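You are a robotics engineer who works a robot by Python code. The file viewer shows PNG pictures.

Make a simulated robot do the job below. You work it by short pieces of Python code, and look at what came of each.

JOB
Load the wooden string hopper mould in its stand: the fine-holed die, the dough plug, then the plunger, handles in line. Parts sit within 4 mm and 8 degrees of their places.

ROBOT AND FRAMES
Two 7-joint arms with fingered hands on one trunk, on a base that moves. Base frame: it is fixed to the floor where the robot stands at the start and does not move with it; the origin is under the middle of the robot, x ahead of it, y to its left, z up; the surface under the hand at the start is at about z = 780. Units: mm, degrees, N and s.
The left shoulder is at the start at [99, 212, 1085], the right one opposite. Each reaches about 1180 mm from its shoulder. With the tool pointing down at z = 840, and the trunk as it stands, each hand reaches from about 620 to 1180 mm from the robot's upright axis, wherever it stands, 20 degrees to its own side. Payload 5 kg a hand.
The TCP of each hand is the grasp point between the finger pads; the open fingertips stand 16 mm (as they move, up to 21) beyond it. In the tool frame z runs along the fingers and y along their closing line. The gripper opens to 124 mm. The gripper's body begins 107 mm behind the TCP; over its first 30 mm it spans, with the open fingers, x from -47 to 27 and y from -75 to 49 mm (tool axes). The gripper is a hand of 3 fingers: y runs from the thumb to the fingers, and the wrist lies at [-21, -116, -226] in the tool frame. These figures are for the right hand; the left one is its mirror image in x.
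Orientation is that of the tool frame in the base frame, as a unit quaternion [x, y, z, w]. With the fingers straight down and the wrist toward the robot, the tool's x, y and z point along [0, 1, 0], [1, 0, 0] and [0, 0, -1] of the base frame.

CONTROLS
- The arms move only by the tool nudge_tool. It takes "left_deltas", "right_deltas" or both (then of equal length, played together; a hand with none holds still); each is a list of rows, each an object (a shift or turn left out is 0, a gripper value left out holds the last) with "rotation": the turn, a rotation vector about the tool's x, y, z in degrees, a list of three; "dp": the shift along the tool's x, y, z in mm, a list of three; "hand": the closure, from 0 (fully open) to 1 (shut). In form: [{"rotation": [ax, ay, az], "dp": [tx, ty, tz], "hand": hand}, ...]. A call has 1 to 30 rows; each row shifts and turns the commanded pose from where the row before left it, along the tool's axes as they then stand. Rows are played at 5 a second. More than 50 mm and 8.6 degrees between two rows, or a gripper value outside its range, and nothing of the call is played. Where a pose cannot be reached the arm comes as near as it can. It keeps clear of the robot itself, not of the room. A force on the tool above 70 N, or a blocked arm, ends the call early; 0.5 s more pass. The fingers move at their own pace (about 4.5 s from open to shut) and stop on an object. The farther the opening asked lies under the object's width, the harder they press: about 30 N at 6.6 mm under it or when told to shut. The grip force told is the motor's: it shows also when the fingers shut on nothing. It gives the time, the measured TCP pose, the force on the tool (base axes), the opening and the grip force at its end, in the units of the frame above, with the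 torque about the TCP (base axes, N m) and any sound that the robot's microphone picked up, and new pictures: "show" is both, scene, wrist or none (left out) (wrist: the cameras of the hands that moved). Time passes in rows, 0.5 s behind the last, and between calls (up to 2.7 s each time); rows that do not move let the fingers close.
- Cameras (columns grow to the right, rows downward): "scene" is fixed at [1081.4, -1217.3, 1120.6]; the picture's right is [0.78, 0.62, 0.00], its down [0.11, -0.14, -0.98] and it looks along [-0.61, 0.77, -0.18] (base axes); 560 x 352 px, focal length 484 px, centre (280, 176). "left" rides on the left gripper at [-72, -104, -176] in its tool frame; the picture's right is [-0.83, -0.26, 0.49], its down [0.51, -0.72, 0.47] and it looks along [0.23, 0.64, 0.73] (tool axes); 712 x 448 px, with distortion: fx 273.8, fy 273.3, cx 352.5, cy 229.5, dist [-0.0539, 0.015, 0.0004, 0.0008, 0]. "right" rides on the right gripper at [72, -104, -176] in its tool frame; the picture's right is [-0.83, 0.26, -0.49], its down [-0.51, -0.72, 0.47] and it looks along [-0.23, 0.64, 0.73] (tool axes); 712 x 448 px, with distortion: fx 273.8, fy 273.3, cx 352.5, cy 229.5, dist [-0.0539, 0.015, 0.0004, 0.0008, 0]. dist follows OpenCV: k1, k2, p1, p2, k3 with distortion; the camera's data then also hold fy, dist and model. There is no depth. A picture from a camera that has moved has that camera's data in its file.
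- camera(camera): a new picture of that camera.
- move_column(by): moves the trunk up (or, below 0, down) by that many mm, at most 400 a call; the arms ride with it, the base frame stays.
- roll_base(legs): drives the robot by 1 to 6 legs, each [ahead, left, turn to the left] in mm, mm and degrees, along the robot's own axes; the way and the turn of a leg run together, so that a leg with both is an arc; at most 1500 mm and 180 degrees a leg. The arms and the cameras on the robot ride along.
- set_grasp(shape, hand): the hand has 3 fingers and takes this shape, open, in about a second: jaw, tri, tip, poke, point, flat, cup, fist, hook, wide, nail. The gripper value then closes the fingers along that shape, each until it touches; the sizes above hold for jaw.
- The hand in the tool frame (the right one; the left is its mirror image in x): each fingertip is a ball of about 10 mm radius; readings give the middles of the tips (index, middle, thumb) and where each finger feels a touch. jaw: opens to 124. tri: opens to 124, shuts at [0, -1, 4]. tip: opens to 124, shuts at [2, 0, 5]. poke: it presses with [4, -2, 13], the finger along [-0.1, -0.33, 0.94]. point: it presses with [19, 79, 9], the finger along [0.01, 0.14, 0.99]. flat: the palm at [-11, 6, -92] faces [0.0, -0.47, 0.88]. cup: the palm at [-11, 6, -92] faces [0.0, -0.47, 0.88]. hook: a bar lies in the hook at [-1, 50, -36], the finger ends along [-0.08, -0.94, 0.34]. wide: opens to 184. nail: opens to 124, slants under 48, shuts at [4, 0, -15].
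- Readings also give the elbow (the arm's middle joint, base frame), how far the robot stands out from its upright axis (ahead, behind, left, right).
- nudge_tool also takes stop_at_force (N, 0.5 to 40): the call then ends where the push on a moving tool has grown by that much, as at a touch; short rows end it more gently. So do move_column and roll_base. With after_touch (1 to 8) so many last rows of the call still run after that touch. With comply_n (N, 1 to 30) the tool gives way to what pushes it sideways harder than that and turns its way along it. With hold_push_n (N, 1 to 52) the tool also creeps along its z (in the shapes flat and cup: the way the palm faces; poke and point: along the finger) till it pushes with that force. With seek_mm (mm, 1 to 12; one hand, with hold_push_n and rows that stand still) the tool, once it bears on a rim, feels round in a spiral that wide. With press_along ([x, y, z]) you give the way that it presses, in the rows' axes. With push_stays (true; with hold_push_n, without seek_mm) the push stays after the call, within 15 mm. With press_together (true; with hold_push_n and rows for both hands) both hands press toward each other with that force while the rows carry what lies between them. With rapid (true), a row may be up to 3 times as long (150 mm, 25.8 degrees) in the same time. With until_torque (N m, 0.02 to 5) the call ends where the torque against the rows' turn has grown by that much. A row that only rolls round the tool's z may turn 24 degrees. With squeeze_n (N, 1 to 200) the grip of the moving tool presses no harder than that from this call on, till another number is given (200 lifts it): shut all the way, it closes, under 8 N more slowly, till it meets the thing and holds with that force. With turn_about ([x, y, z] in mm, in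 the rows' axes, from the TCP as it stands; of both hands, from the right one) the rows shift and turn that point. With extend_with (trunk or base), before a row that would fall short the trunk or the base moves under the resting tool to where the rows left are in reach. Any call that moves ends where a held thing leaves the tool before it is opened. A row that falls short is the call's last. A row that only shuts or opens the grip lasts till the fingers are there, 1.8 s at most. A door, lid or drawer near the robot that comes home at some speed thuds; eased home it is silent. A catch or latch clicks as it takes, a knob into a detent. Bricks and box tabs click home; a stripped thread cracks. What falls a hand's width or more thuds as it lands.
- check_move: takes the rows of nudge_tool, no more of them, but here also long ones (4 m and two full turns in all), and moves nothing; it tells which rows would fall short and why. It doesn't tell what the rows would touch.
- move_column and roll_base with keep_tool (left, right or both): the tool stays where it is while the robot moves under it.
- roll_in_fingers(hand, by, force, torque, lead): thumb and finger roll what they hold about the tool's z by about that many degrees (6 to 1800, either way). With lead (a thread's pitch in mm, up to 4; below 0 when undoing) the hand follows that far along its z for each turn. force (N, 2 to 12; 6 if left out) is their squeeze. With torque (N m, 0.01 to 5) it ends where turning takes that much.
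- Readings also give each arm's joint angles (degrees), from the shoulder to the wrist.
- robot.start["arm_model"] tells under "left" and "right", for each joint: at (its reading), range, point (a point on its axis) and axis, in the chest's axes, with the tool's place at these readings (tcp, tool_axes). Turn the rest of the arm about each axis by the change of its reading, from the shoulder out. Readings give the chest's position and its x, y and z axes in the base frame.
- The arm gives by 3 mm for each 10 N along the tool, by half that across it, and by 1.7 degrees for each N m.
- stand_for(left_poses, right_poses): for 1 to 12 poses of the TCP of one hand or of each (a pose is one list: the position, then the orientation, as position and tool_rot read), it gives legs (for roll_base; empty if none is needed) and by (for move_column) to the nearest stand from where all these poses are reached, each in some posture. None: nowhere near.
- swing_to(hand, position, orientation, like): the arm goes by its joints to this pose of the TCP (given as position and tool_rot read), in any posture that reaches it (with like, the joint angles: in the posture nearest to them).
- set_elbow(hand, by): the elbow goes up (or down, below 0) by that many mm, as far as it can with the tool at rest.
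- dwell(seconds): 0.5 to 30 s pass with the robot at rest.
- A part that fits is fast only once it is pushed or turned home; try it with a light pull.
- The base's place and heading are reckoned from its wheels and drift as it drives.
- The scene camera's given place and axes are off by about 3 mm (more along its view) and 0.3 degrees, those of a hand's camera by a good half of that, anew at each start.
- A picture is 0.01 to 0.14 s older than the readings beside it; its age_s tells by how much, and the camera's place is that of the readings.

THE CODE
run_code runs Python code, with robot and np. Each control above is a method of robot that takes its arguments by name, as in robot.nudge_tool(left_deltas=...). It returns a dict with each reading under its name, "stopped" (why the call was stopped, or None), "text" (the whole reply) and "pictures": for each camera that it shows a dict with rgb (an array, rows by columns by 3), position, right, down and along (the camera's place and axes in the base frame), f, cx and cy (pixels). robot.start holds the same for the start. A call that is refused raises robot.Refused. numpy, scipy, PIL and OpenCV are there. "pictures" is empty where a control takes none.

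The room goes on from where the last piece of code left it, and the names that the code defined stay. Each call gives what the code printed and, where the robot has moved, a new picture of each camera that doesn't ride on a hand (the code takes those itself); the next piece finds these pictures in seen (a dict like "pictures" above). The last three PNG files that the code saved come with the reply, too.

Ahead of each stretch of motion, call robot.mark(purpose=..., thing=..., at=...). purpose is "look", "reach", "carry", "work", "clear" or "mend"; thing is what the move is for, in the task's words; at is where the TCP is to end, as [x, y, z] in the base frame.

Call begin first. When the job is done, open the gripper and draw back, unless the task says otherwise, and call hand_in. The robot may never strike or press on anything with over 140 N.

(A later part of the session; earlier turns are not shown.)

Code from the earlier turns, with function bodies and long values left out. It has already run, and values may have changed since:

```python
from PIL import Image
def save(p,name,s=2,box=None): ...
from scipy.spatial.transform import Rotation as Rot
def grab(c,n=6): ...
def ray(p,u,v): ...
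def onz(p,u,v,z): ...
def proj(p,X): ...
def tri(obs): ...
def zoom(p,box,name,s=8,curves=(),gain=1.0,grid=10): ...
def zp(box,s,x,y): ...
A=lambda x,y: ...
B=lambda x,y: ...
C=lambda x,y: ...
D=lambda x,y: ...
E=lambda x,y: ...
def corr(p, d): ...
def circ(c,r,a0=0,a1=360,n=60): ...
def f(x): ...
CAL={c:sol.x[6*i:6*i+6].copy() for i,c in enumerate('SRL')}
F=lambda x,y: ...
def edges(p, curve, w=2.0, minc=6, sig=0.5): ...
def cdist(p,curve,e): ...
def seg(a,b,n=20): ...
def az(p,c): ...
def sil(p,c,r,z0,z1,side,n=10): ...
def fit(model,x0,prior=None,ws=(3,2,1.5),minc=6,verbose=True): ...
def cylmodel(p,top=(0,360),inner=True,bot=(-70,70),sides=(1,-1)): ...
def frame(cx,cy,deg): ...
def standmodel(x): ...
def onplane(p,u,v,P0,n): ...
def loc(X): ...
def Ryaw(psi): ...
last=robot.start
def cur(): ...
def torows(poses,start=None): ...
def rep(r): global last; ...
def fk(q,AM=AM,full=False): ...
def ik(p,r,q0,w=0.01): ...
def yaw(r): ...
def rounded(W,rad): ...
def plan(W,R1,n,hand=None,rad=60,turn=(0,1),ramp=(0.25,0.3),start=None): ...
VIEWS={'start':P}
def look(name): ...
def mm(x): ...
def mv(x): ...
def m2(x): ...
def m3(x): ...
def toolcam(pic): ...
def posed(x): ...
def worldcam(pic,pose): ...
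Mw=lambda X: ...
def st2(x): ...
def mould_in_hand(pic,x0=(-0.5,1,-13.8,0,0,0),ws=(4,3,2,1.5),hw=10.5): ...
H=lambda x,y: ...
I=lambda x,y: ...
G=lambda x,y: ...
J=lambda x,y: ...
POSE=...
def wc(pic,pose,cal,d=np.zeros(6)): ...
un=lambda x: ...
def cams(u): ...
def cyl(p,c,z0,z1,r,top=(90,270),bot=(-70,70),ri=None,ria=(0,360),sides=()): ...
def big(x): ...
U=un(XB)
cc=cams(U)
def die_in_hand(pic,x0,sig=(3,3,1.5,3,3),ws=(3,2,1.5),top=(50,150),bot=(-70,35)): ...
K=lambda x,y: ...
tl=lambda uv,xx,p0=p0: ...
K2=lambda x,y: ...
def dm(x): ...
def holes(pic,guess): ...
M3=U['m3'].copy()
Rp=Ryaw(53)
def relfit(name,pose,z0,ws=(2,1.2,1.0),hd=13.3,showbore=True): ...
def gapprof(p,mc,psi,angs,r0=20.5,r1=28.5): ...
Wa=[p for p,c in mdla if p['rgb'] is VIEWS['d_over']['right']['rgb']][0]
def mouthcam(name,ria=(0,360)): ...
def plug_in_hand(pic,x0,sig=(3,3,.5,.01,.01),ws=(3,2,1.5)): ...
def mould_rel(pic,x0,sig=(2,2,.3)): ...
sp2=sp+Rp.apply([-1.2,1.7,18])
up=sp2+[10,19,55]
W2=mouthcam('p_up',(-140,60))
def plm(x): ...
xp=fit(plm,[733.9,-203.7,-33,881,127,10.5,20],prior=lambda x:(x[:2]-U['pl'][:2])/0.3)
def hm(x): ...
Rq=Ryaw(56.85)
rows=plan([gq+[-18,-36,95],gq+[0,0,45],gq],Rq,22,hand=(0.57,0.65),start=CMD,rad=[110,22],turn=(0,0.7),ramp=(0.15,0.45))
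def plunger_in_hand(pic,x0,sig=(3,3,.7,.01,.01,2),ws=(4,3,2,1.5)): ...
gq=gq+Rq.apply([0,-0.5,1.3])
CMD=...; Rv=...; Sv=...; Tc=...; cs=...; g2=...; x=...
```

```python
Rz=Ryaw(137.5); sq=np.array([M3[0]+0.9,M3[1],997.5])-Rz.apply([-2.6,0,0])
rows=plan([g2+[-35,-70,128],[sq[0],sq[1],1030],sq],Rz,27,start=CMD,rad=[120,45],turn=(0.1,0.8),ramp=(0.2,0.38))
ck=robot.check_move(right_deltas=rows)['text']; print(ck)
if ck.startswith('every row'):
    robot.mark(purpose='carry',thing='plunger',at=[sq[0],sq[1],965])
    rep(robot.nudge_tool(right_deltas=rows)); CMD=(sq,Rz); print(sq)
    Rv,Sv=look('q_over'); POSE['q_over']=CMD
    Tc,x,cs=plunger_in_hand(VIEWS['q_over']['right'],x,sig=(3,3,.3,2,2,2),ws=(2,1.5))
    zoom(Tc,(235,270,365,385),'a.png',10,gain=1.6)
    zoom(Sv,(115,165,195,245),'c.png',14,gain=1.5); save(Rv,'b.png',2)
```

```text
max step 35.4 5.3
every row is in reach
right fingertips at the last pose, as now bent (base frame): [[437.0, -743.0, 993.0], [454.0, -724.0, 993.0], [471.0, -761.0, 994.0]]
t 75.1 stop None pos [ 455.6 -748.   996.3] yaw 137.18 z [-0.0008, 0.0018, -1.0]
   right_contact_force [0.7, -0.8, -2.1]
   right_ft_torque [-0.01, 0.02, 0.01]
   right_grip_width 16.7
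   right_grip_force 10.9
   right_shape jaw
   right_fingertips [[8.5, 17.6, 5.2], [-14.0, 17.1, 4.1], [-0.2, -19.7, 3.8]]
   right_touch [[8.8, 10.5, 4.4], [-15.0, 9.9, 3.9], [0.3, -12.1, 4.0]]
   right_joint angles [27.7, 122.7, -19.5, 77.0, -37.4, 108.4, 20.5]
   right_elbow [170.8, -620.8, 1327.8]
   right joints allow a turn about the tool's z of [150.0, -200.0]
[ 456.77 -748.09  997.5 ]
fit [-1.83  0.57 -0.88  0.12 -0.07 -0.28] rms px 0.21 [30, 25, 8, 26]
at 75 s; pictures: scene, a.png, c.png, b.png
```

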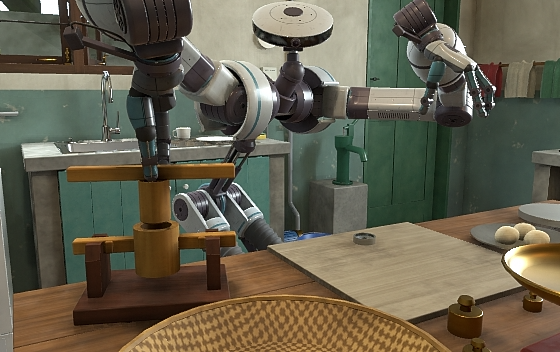

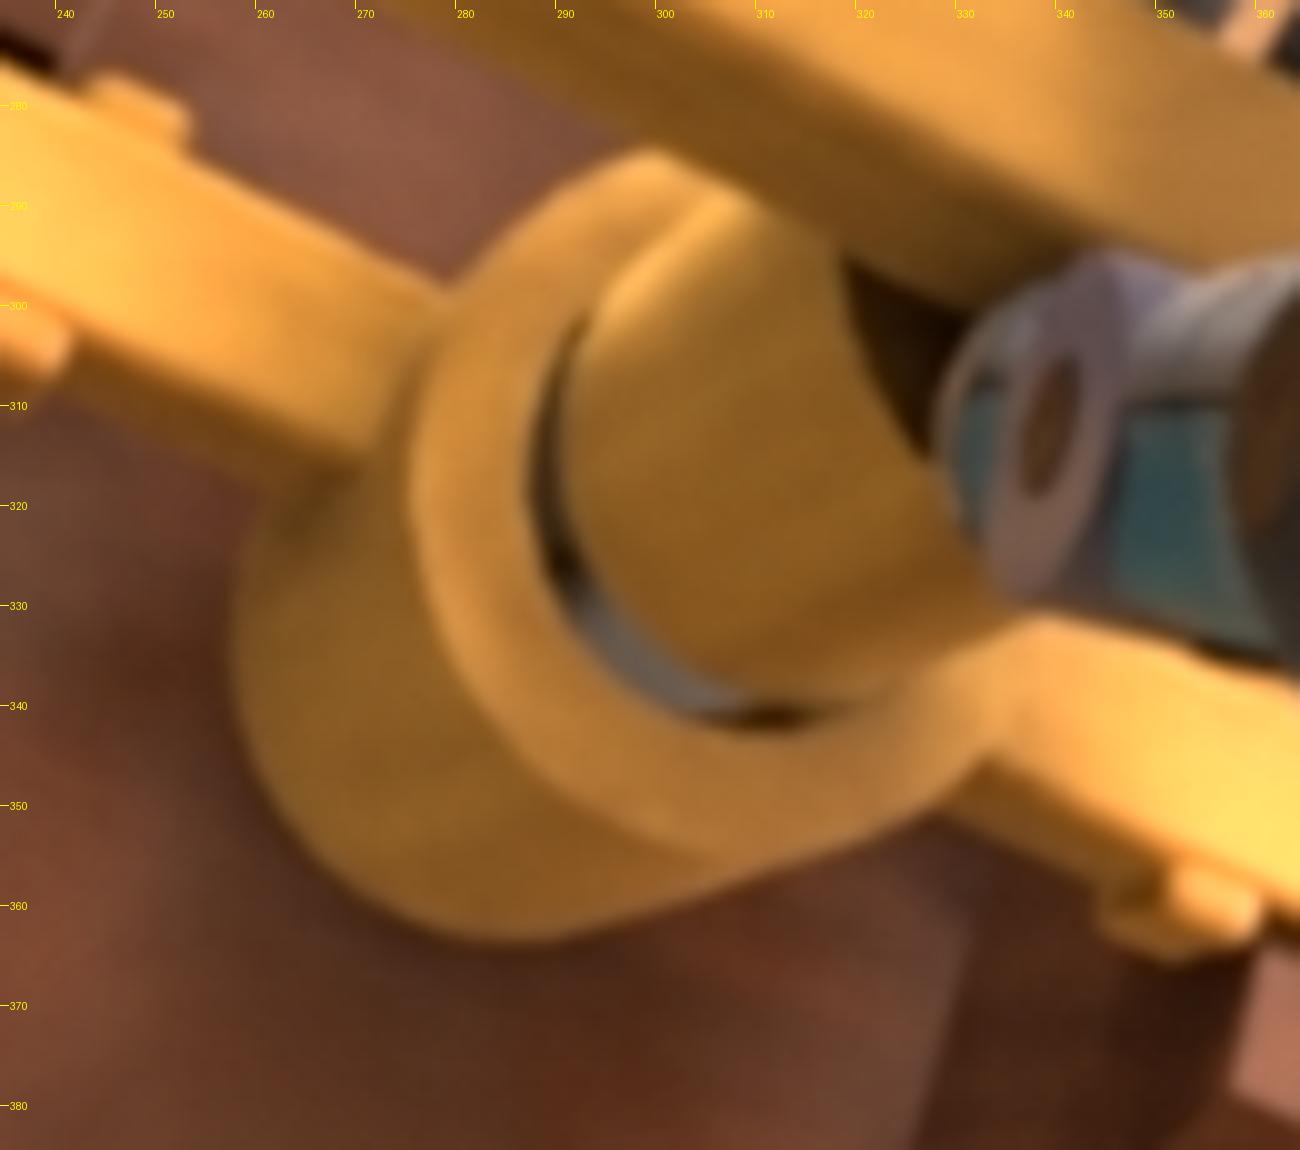

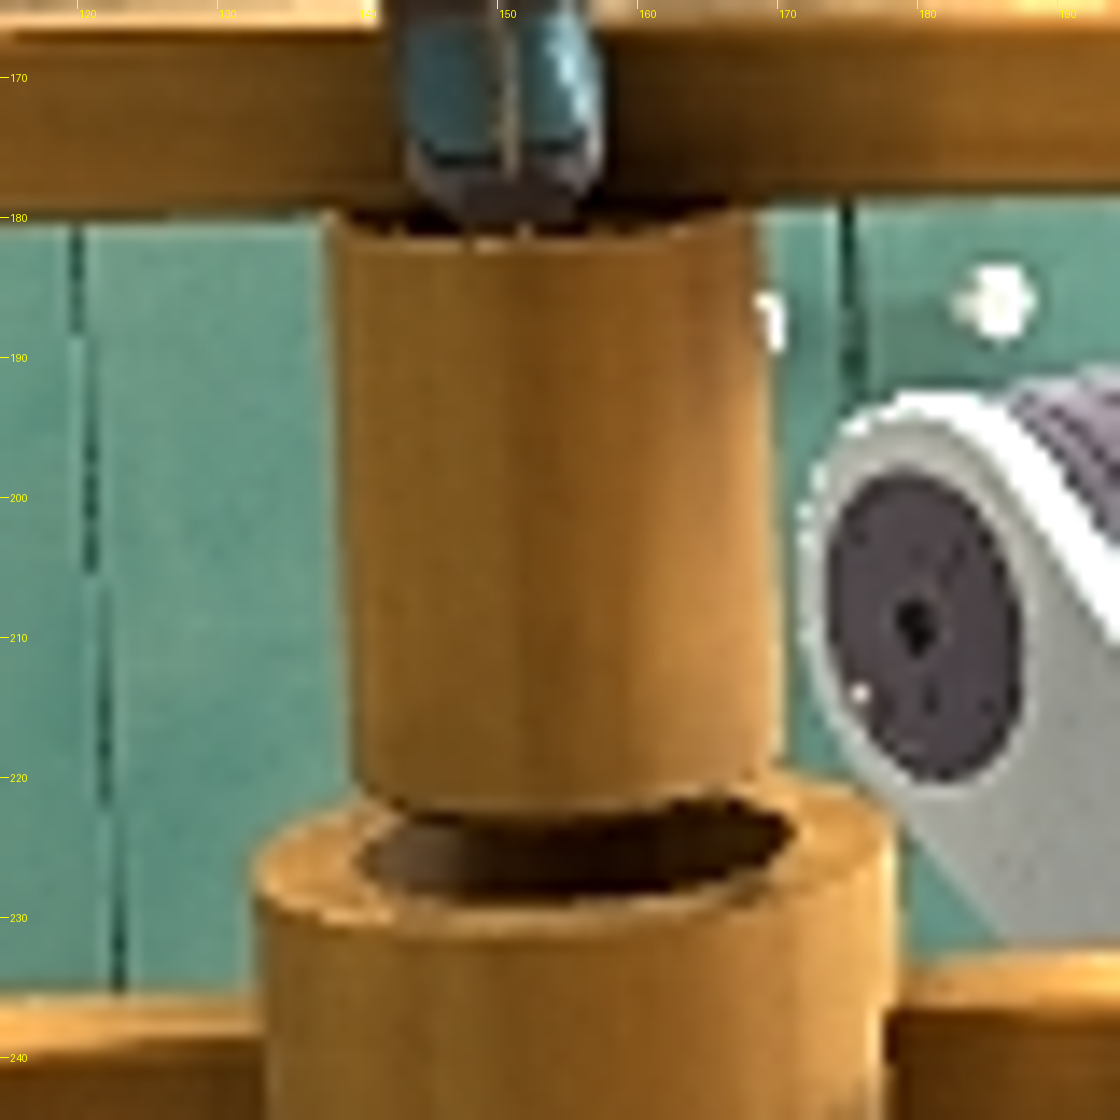

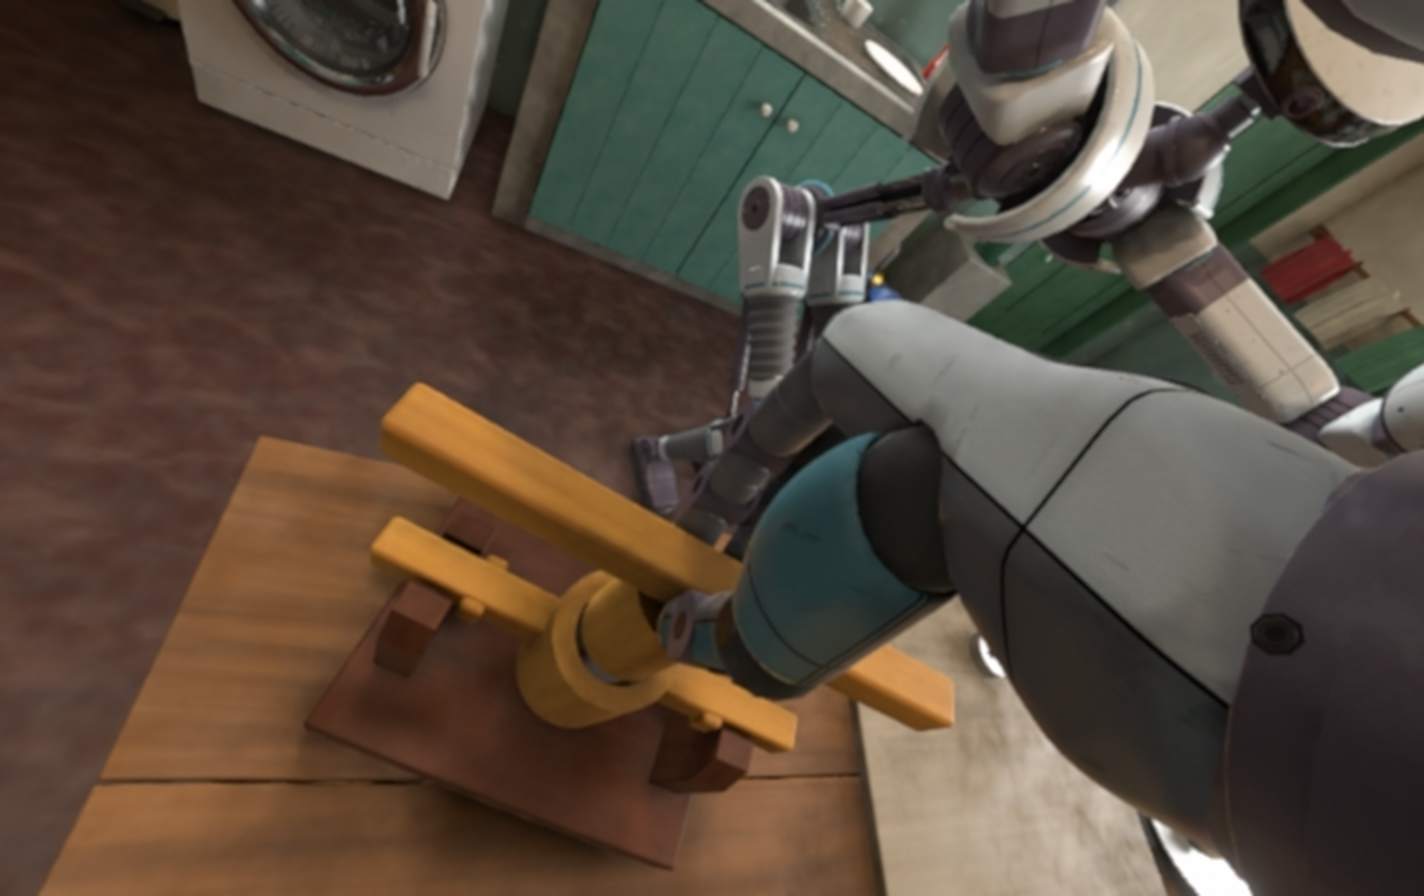

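```python
def qfit(name,z0,ws=(2,1.5,1.2)):
    pose=POSE[name]; Sx=corr(VIEWS[name]['scene'],CAL['S']); psi=yaw(pose[1]); ta=lambda a:psi+90-a
    def m(x):
        Wx=wc(VIEWS[name]['right'],pose,CAL['R'],np.r_[x[0:3],0,0,0]); mc=x[3:6]; c=mc+x[6:9]; Q=Rot.from_rotvec(np.radians([x[9],x[10],0])); F=lambda X:Q.apply(X-c)+c; rd=x[11]; ro=x[12]
        a=az(Sx,mc)
        o=cyl(Sx,mc,mc[2]-75.3,mc[2],ro,top=(-60,60),ri=24.6,ria=(-100,100),sides=(1,-1))
        o+=[(Wx,circ(mc,ro,ta(-110),ta(-10),30)),(Wx,circ(mc,ro,ta(25),ta(55),12)),(Wx,circ(mc-[0,0,75.3],ro,ta(-130),ta(-20),30)),(Wx,sil(Wx,mc,ro,mc[2]-70,mc[2]-5,1,20)),(Wx,circ(mc,24.8,ta(-115),ta(5),30))]
        o+=[(Wx,F(circ(c,rd,ta(-115),ta(5),30))),(Wx,F(sil(Wx,c,rd,c[2]+5,c[2]+35,-1,15))),(Wx,F(sil(Wx,c,rd,c[2]+12,c[2]+42,1,15)))]
        o+=[(Sx,F(sil(Sx,c,rd,c[2]+6,c[2]+45,s,40))) for s in(1,-1)]+[(Sx,F(circ(c,rd,a-45,a+45,20)))]
        return o
    x0=np.r_[-0.9,0,0.3,M3,0,0,z0,0,0,24,36]; sg=np.array([1,1,1,.3,.3,.3,3,3,3,1,1,.3,.2])
    x=fit(m,x0,prior=lambda x:(x-x0)/sg,ws=ws,minc=3)
    print('foot rel. mouth (tool axes)',pose[1].inv().apply(x[6:9]),'tilt',x[9:11]); return x,m(x),Sx
xq,mdl,Sx=qfit('q_over',9)
Wx=[p for p,c in mdl if p is not Sx][0]
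zoom(Wx,(245,275,345,375),'a.png',11,gain=1.6,curves=[c for p,c in mdl if p is Wx])
zoom(Sx,(120,175,190,245),'c.png',16,gain=1.5,curves=[c for p,c in mdl if p is Sx])
```

```text
fit [  -1.63    2.19   -1.6   457.85 -745.97  904.5    -1.07    0.11    9.44   -0.94   -0.68   24.29   36.02] rms px 0.24 [23, 16, 40, 5, 8, 28, 10, 30, 20, 30, 29, 10, 12, 24, 40, 20]
foot rel. mouth (tool axes) [ 0.64  0.86 -9.44] tilt [-0.94 -0.68]
at 75 s; pictures: a.png, c.png
```

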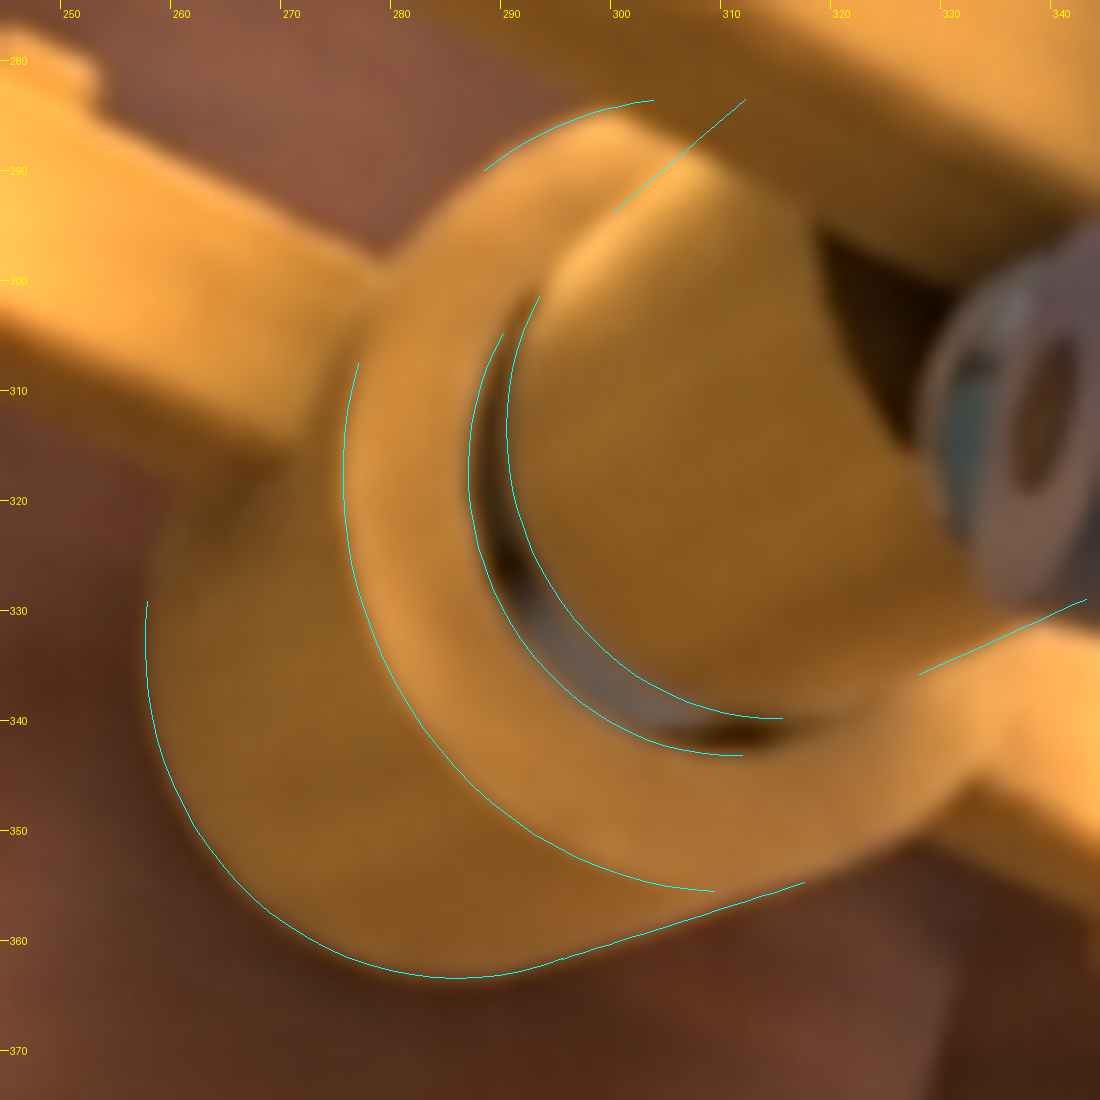

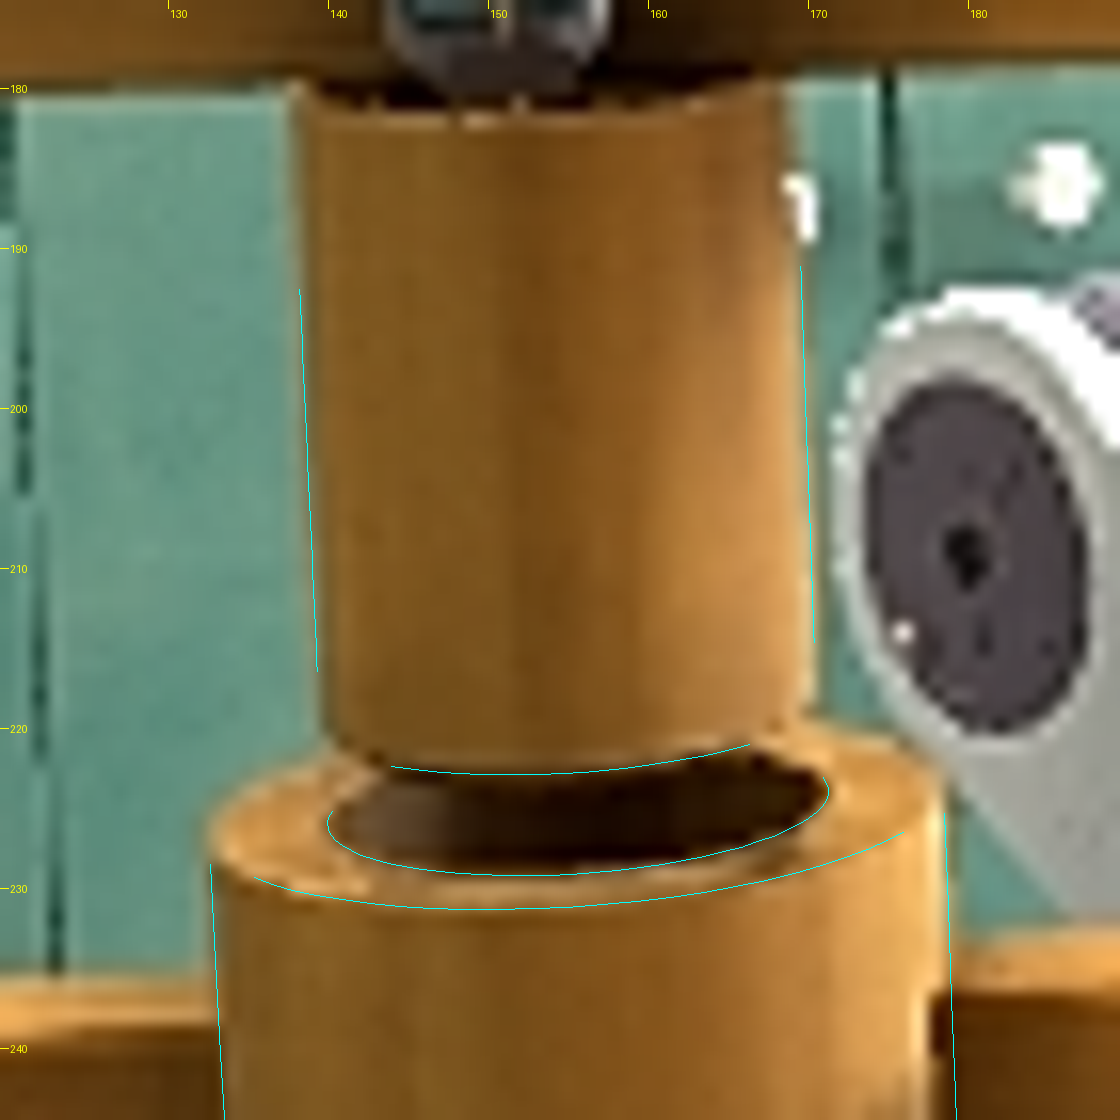

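```python
rows=[{'dp':[-0.4,-0.3,1.5]},{'dp':[-0.2,-0.15,2.5]}]+[{'dp':[0,0,d]} for d in (2.5,2,2,2,3,3.5,3.5,3.5,3,2,1.5,1.2,1.2,1.2,1)]
rep(robot.nudge_tool(right_deltas=rows,stop_at_force=3.5))
CMD=(np.r_[(sq+Rz.apply([-0.6,-0.45,0]))[:2],cur()[0][2]],Rz)
Rv,Sv=look('q_in'); POSE['q_in']=CMD
zoom(Rv,(170,170,500,440),'a.png',4,gain=1.5)
zoom(Sv,(50,165,250,335),'c.png',7,gain=1.5)
```

```text
t 78.6 stop stopped in row 15 (right hand): the force on the tool changed by as much as was asked; the commanded pose now lies on the row's line, as far along as the tool got pos [ 456.2 -748.1  966.1] yaw 137.18 z [0.0, 0.0, -1.0]
   right_contact_force [-0.3, 0.2, 0.9]
   right_ft_torque [0.0, 0.0, 0.01]
   right_grip_width 16.7
   right_grip_force 11.0
   right_shape jaw
   right_fingertips [[8.5, 17.6, 5.2], [-14.0, 17.1, 4.1], [0.7, -19.7, 4.2]]
   right_touch [[9.4, 10.3, 4.5], [-14.2, 10.1, 3.7], [1.0, -11.2, 3.9]]
   right_joint angles [24.7, 123.9, -21.9, 78.0, -35.4, 103.9, 18.1]
   right_elbow [181.0, -616.5, 1329.1]
   right joints allow a turn about the tool's z of [150.0, -200.0]
   stopped in row 15 (right hand) the force on the tool changed by as much as was asked; the commanded pose now lies on the row's line, as far along as the tool got
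at 79 s; pictures: scene, a.png, c.png
```

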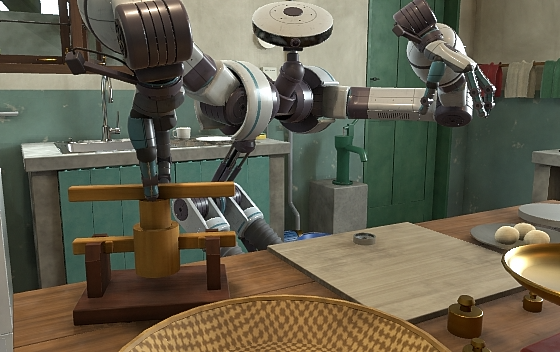

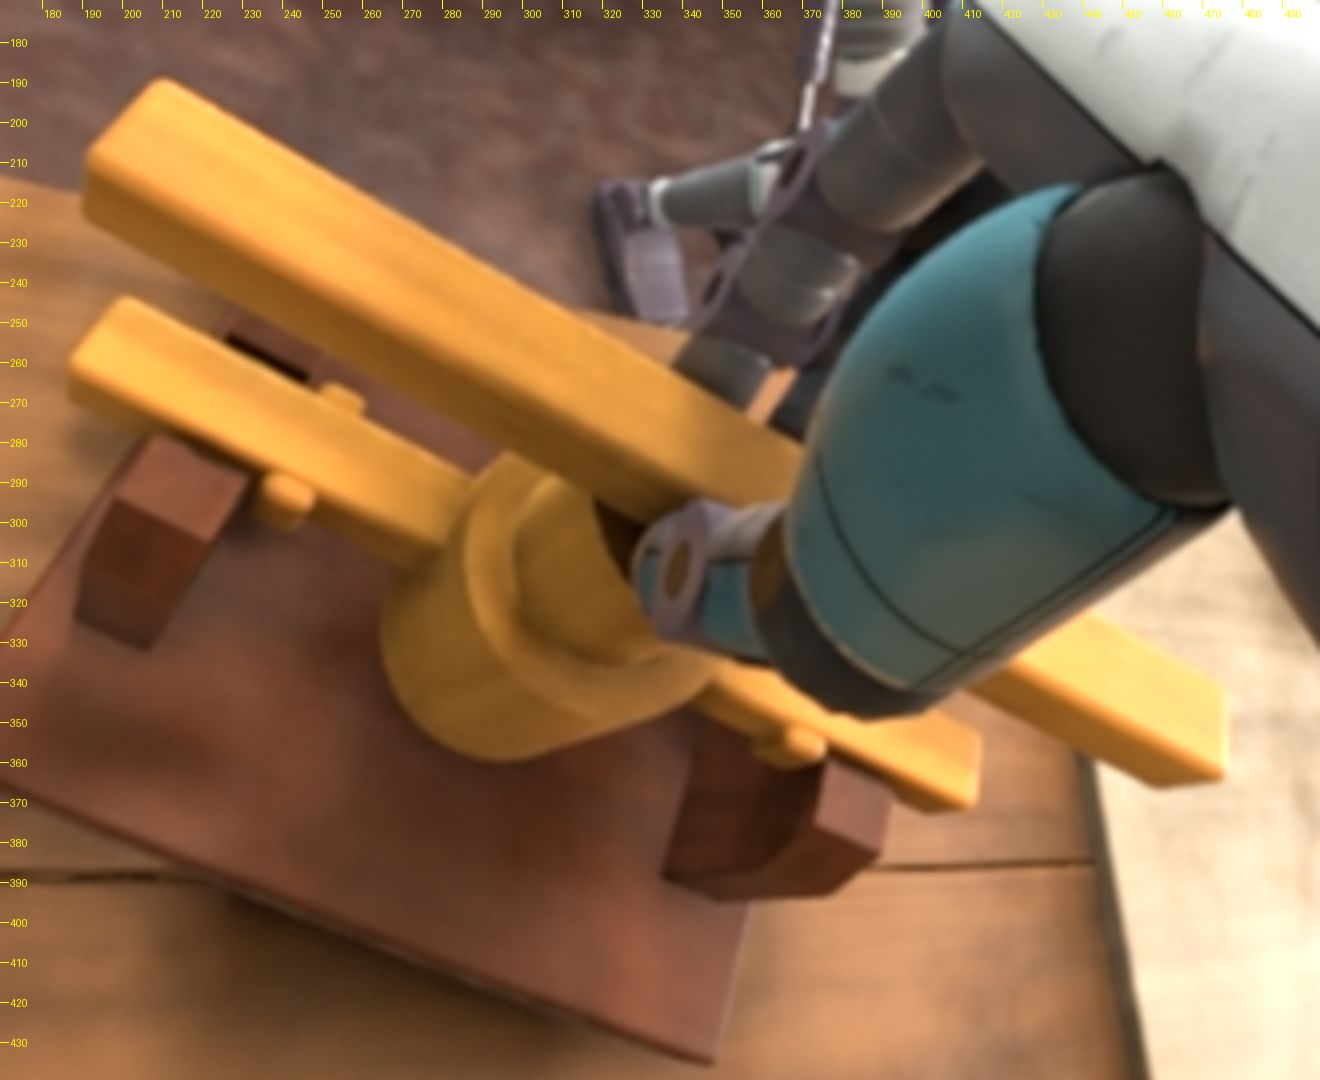

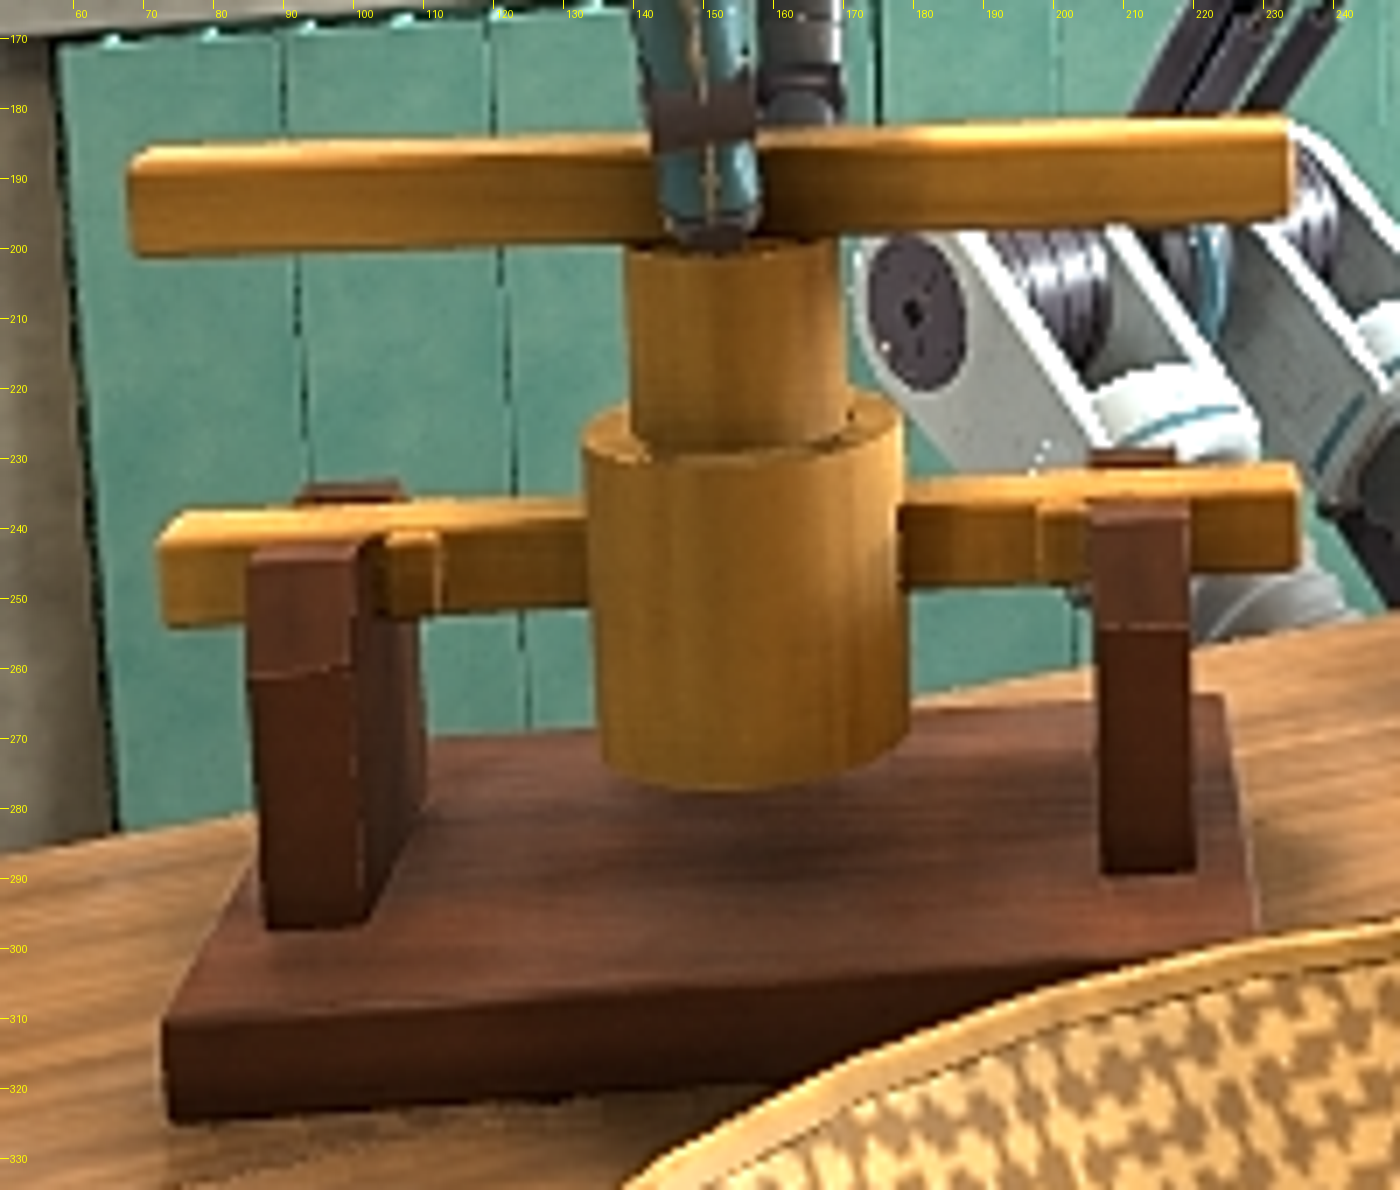

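```python
def final(name):
    pose=POSE[name]; Sx=corr(VIEWS[name]['scene'],CAL['S']); psi=yaw(pose[1]); ta=lambda a:psi+90-a
    def m(x):
        Wx=wc(VIEWS[name]['right'],pose,CAL['R'],np.r_[x[0:3],0,0,0]); mc=M3; Tm=frame(mc[0],mc[1],x[3]); zh=mc[2]-x[10]
        Tp=frame(mc[0]+x[4],mc[1]+x[5],x[7]); zt=x[6]; hw=10.8; hh=19.6; k=np.tan(np.radians(x[8])); rr=x[9]
        Pp=lambda a,n,z:Tp(a,n,z+k*a)
        o=[(Wx,circ(mc,36,ta(-110),ta(-10),30)),(Wx,circ(mc-[0,0,75.3],36,ta(-130),ta(-20),30)),(Wx,sil(Wx,mc,36,mc[2]-70,mc[2]-5,1,20))]
        o+=[(Wx,seg(Tm(-122,-hw,zh),Tm(-84,-hw,zh))),(Wx,seg(Tm(-62,-hw,zh),Tm(-42,-hw,zh))),(Wx,seg(Tm(-62,hw,zh-hh),Tm(-42,hw,zh-hh))),(Wx,seg(Tm(45,hw,zh-hh),Tm(62,hw,zh-hh)))]
        o+=[(Sx,seg(Tm(a,-hw,zh),Tm(b,-hw,zh))) for a,b in[(-75,-42),(42,75)]]
        o+=[(Wx,seg(Pp(-122,-hw,zt),Pp(-30,-hw,zt),30)),(Wx,seg(Pp(-122,hw,zt-hh),Pp(-55,hw,zt-hh),30))]
        for a,b in[(-122,-32),(32,122)]: o+=[(Sx,seg(Pp(a,-hw,zt),Pp(b,-hw,zt),30)),(Sx,seg(Pp(a,hw,zt-hh),Pp(b,hw,zt-hh),30))]
        o+=[(Sx,sil(Sx,Tp(0,0,0),rr,mc[2]+10,zt-25,s,20)) for s in(1,-1)]
        return o
    x0=np.array([-1.3,1.5,-1,47.7,0,0,968.5,47.7,0,24.2,17.6])
    x=fit(m,x0,prior=lambda x:(x-x0)/[1.5,1.5,1.5,5,1,1,5,5,3,.3,1],ws=(3,2,1.5),minc=3)
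    print('depth in bore',M3[2]-(x[6]-(xp[3]-U['zb'][0])),'bar vs handles',x[7]-x[3],'tilt',x[8]); return x,m(x),Sx
xf,mdl,Sx=final('q_in')
zoom(Sx,(50,165,250,335),'c.png',7,gain=1.5,curves=[c for p,c in mdl if p is Sx])
# plug height from the side view while it was held; rounded edges add about 1.2 mm
Sp=corr(VIEWS['p_over']['scene'],CAL['S'])
pm=lambda x: cyl(Sp,x,x[2],x[2]+x[3],x[4],top=(120,240),bot=(-50,50),sides=(1,-1))
xx=fit(pm,[455.8,-746.6,913,31,22.9],prior=lambda x:(x[:2]-[455.8,-746.6])/0.5)
# plunger height from the scene camera alone, while it hovered
So=corr(VIEWS['q_over']['scene'],CAL['S']); Tp=frame(456.8,-745.9,47.7)
ph=lambda x:[(So,seg(Tp(a,-10.8,x[0]),Tp(b,-10.8,x[0]),30)) for a,b in[(-122,-32),(32,122)]]+[(So,seg(Tp(a,10.8,x[0]-19.6),Tp(b,10.8,x[0]-19.6),30)) for a,b in[(-122,-32),(32,122)]]
xx2=fit(ph,[1000.]); print('foot at hover',xq[5]+xq[8],'height',xx2[0]-xq[5]-xq[8])
```

```text
fit [ -1.73   0.18   2.2   47.58   1.44   1.6  970.24  47.01   0.04  26.65  18.38] rms px 0.39 [28, 30, 20, 20, 20, 20, 19, 20, 20, 30, 30, 20, 30, 28, 28, 16, 20]
depth in bore 22.24032221995037 bar vs handles -0.5682581422282453 tilt 0.04272047987378579
fit [ 455.56 -746.95  914.31   30.94   22.69] rms px 0.44 [24, 16, 7, 7]
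fit [1000.81] rms px 0.64 [30, 27, 30, 30]
foot at hover 913.9423380497516 height 86.87168499930556
at 79 s; pictures: c.png
```

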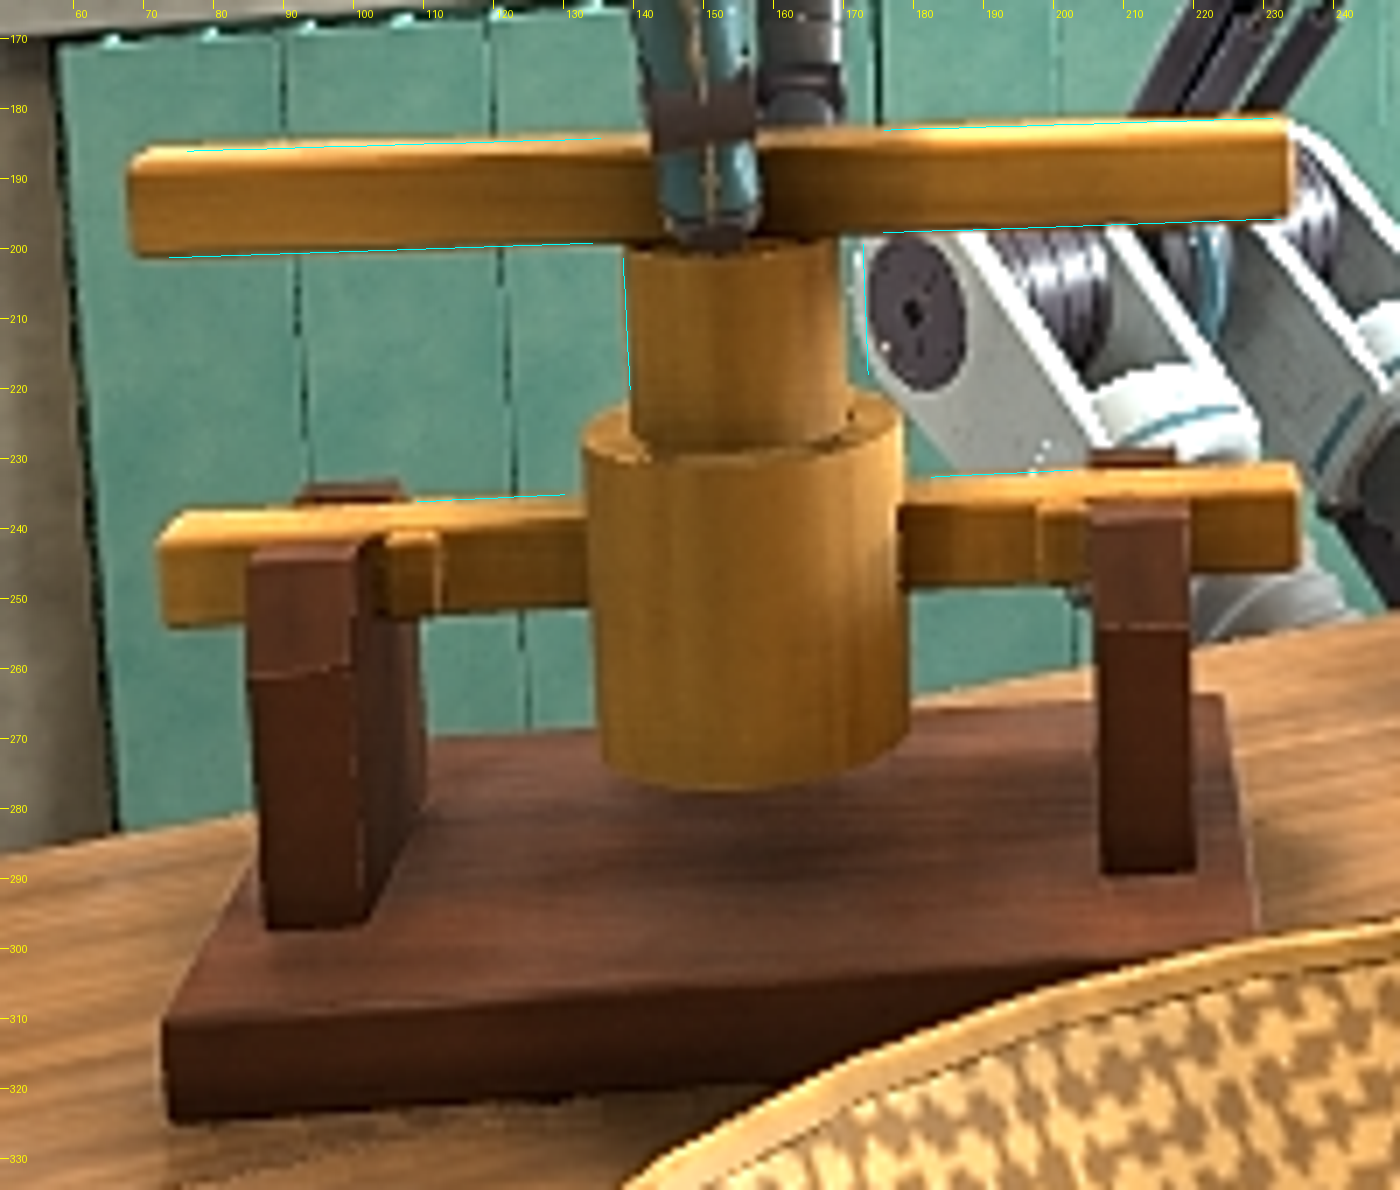

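```python
up=CMD[0]+[0,0,105]
robot.mark(purpose='clear',thing='plunger',at=up.tolist())
rep(robot.nudge_tool(right_deltas=[{'hand':0.68}]+plan([up],Rz,8,hand=(0.62,0.25),start=CMD,ramp=(0.4,0.3)))); CMD=(up,Rz)
Rv,Sv=look('end'); POSE['end']=CMD
save(Rv,'a.png',2); zoom(Sv,(50,135,250,335),'c.png',6,gain=1.5)
Tp=frame(M3[0],M3[1],47.3)
for nm in ('q_in','end'):
    So=corr(VIEWS[nm]['scene'],CAL['S']); fit(ph,[970.])
a=VIEWS['start']['scene']['rgb']; b=Sv['rgb']
Image.fromarray(np.clip(np.vstack([np.hstack([a,b]),np.hstack([np.abs(a-b)*4,np.abs(VIEWS['q_in']['scene']['rgb']-b)*4])]),0,255).astype(np.uint8)).resize((1680,1056),Image.LANCZOS).save('b.png')
```

```text
max step 20.0 0.0
t 81.9 stop None pos [ 457.2 -747.6 1071.2] yaw 137.18 z [-0.0008, 0.0018, -1.0]
   right_contact_force [-1.3, -0.6, 0.8]
   right_ft_torque [-0.01, -0.02, -0.02]
   right_grip_width 79.5
   right_grip_force 0.1
   right_shape jaw
   right_fingertips [[7.7, 50.1, 4.4], [-15.9, 50.7, 5.2], [0.1, -51.5, 4.9]]
   right_joint angles [27.4, 128.6, -20.4, 73.1, -32.9, 113.2, 17.2]
   right_elbow [178.3, -595.4, 1366.9]
   right joints allow a turn about the tool's z of [150.0, -200.0]
fit [970.31] rms px 0.5 [20, 27, 30, 28]
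fit [970.35] rms px 0.51 [23, 24, 30, 27]
at 82 s; pictures: scene, a.png, c.png, b.png
```

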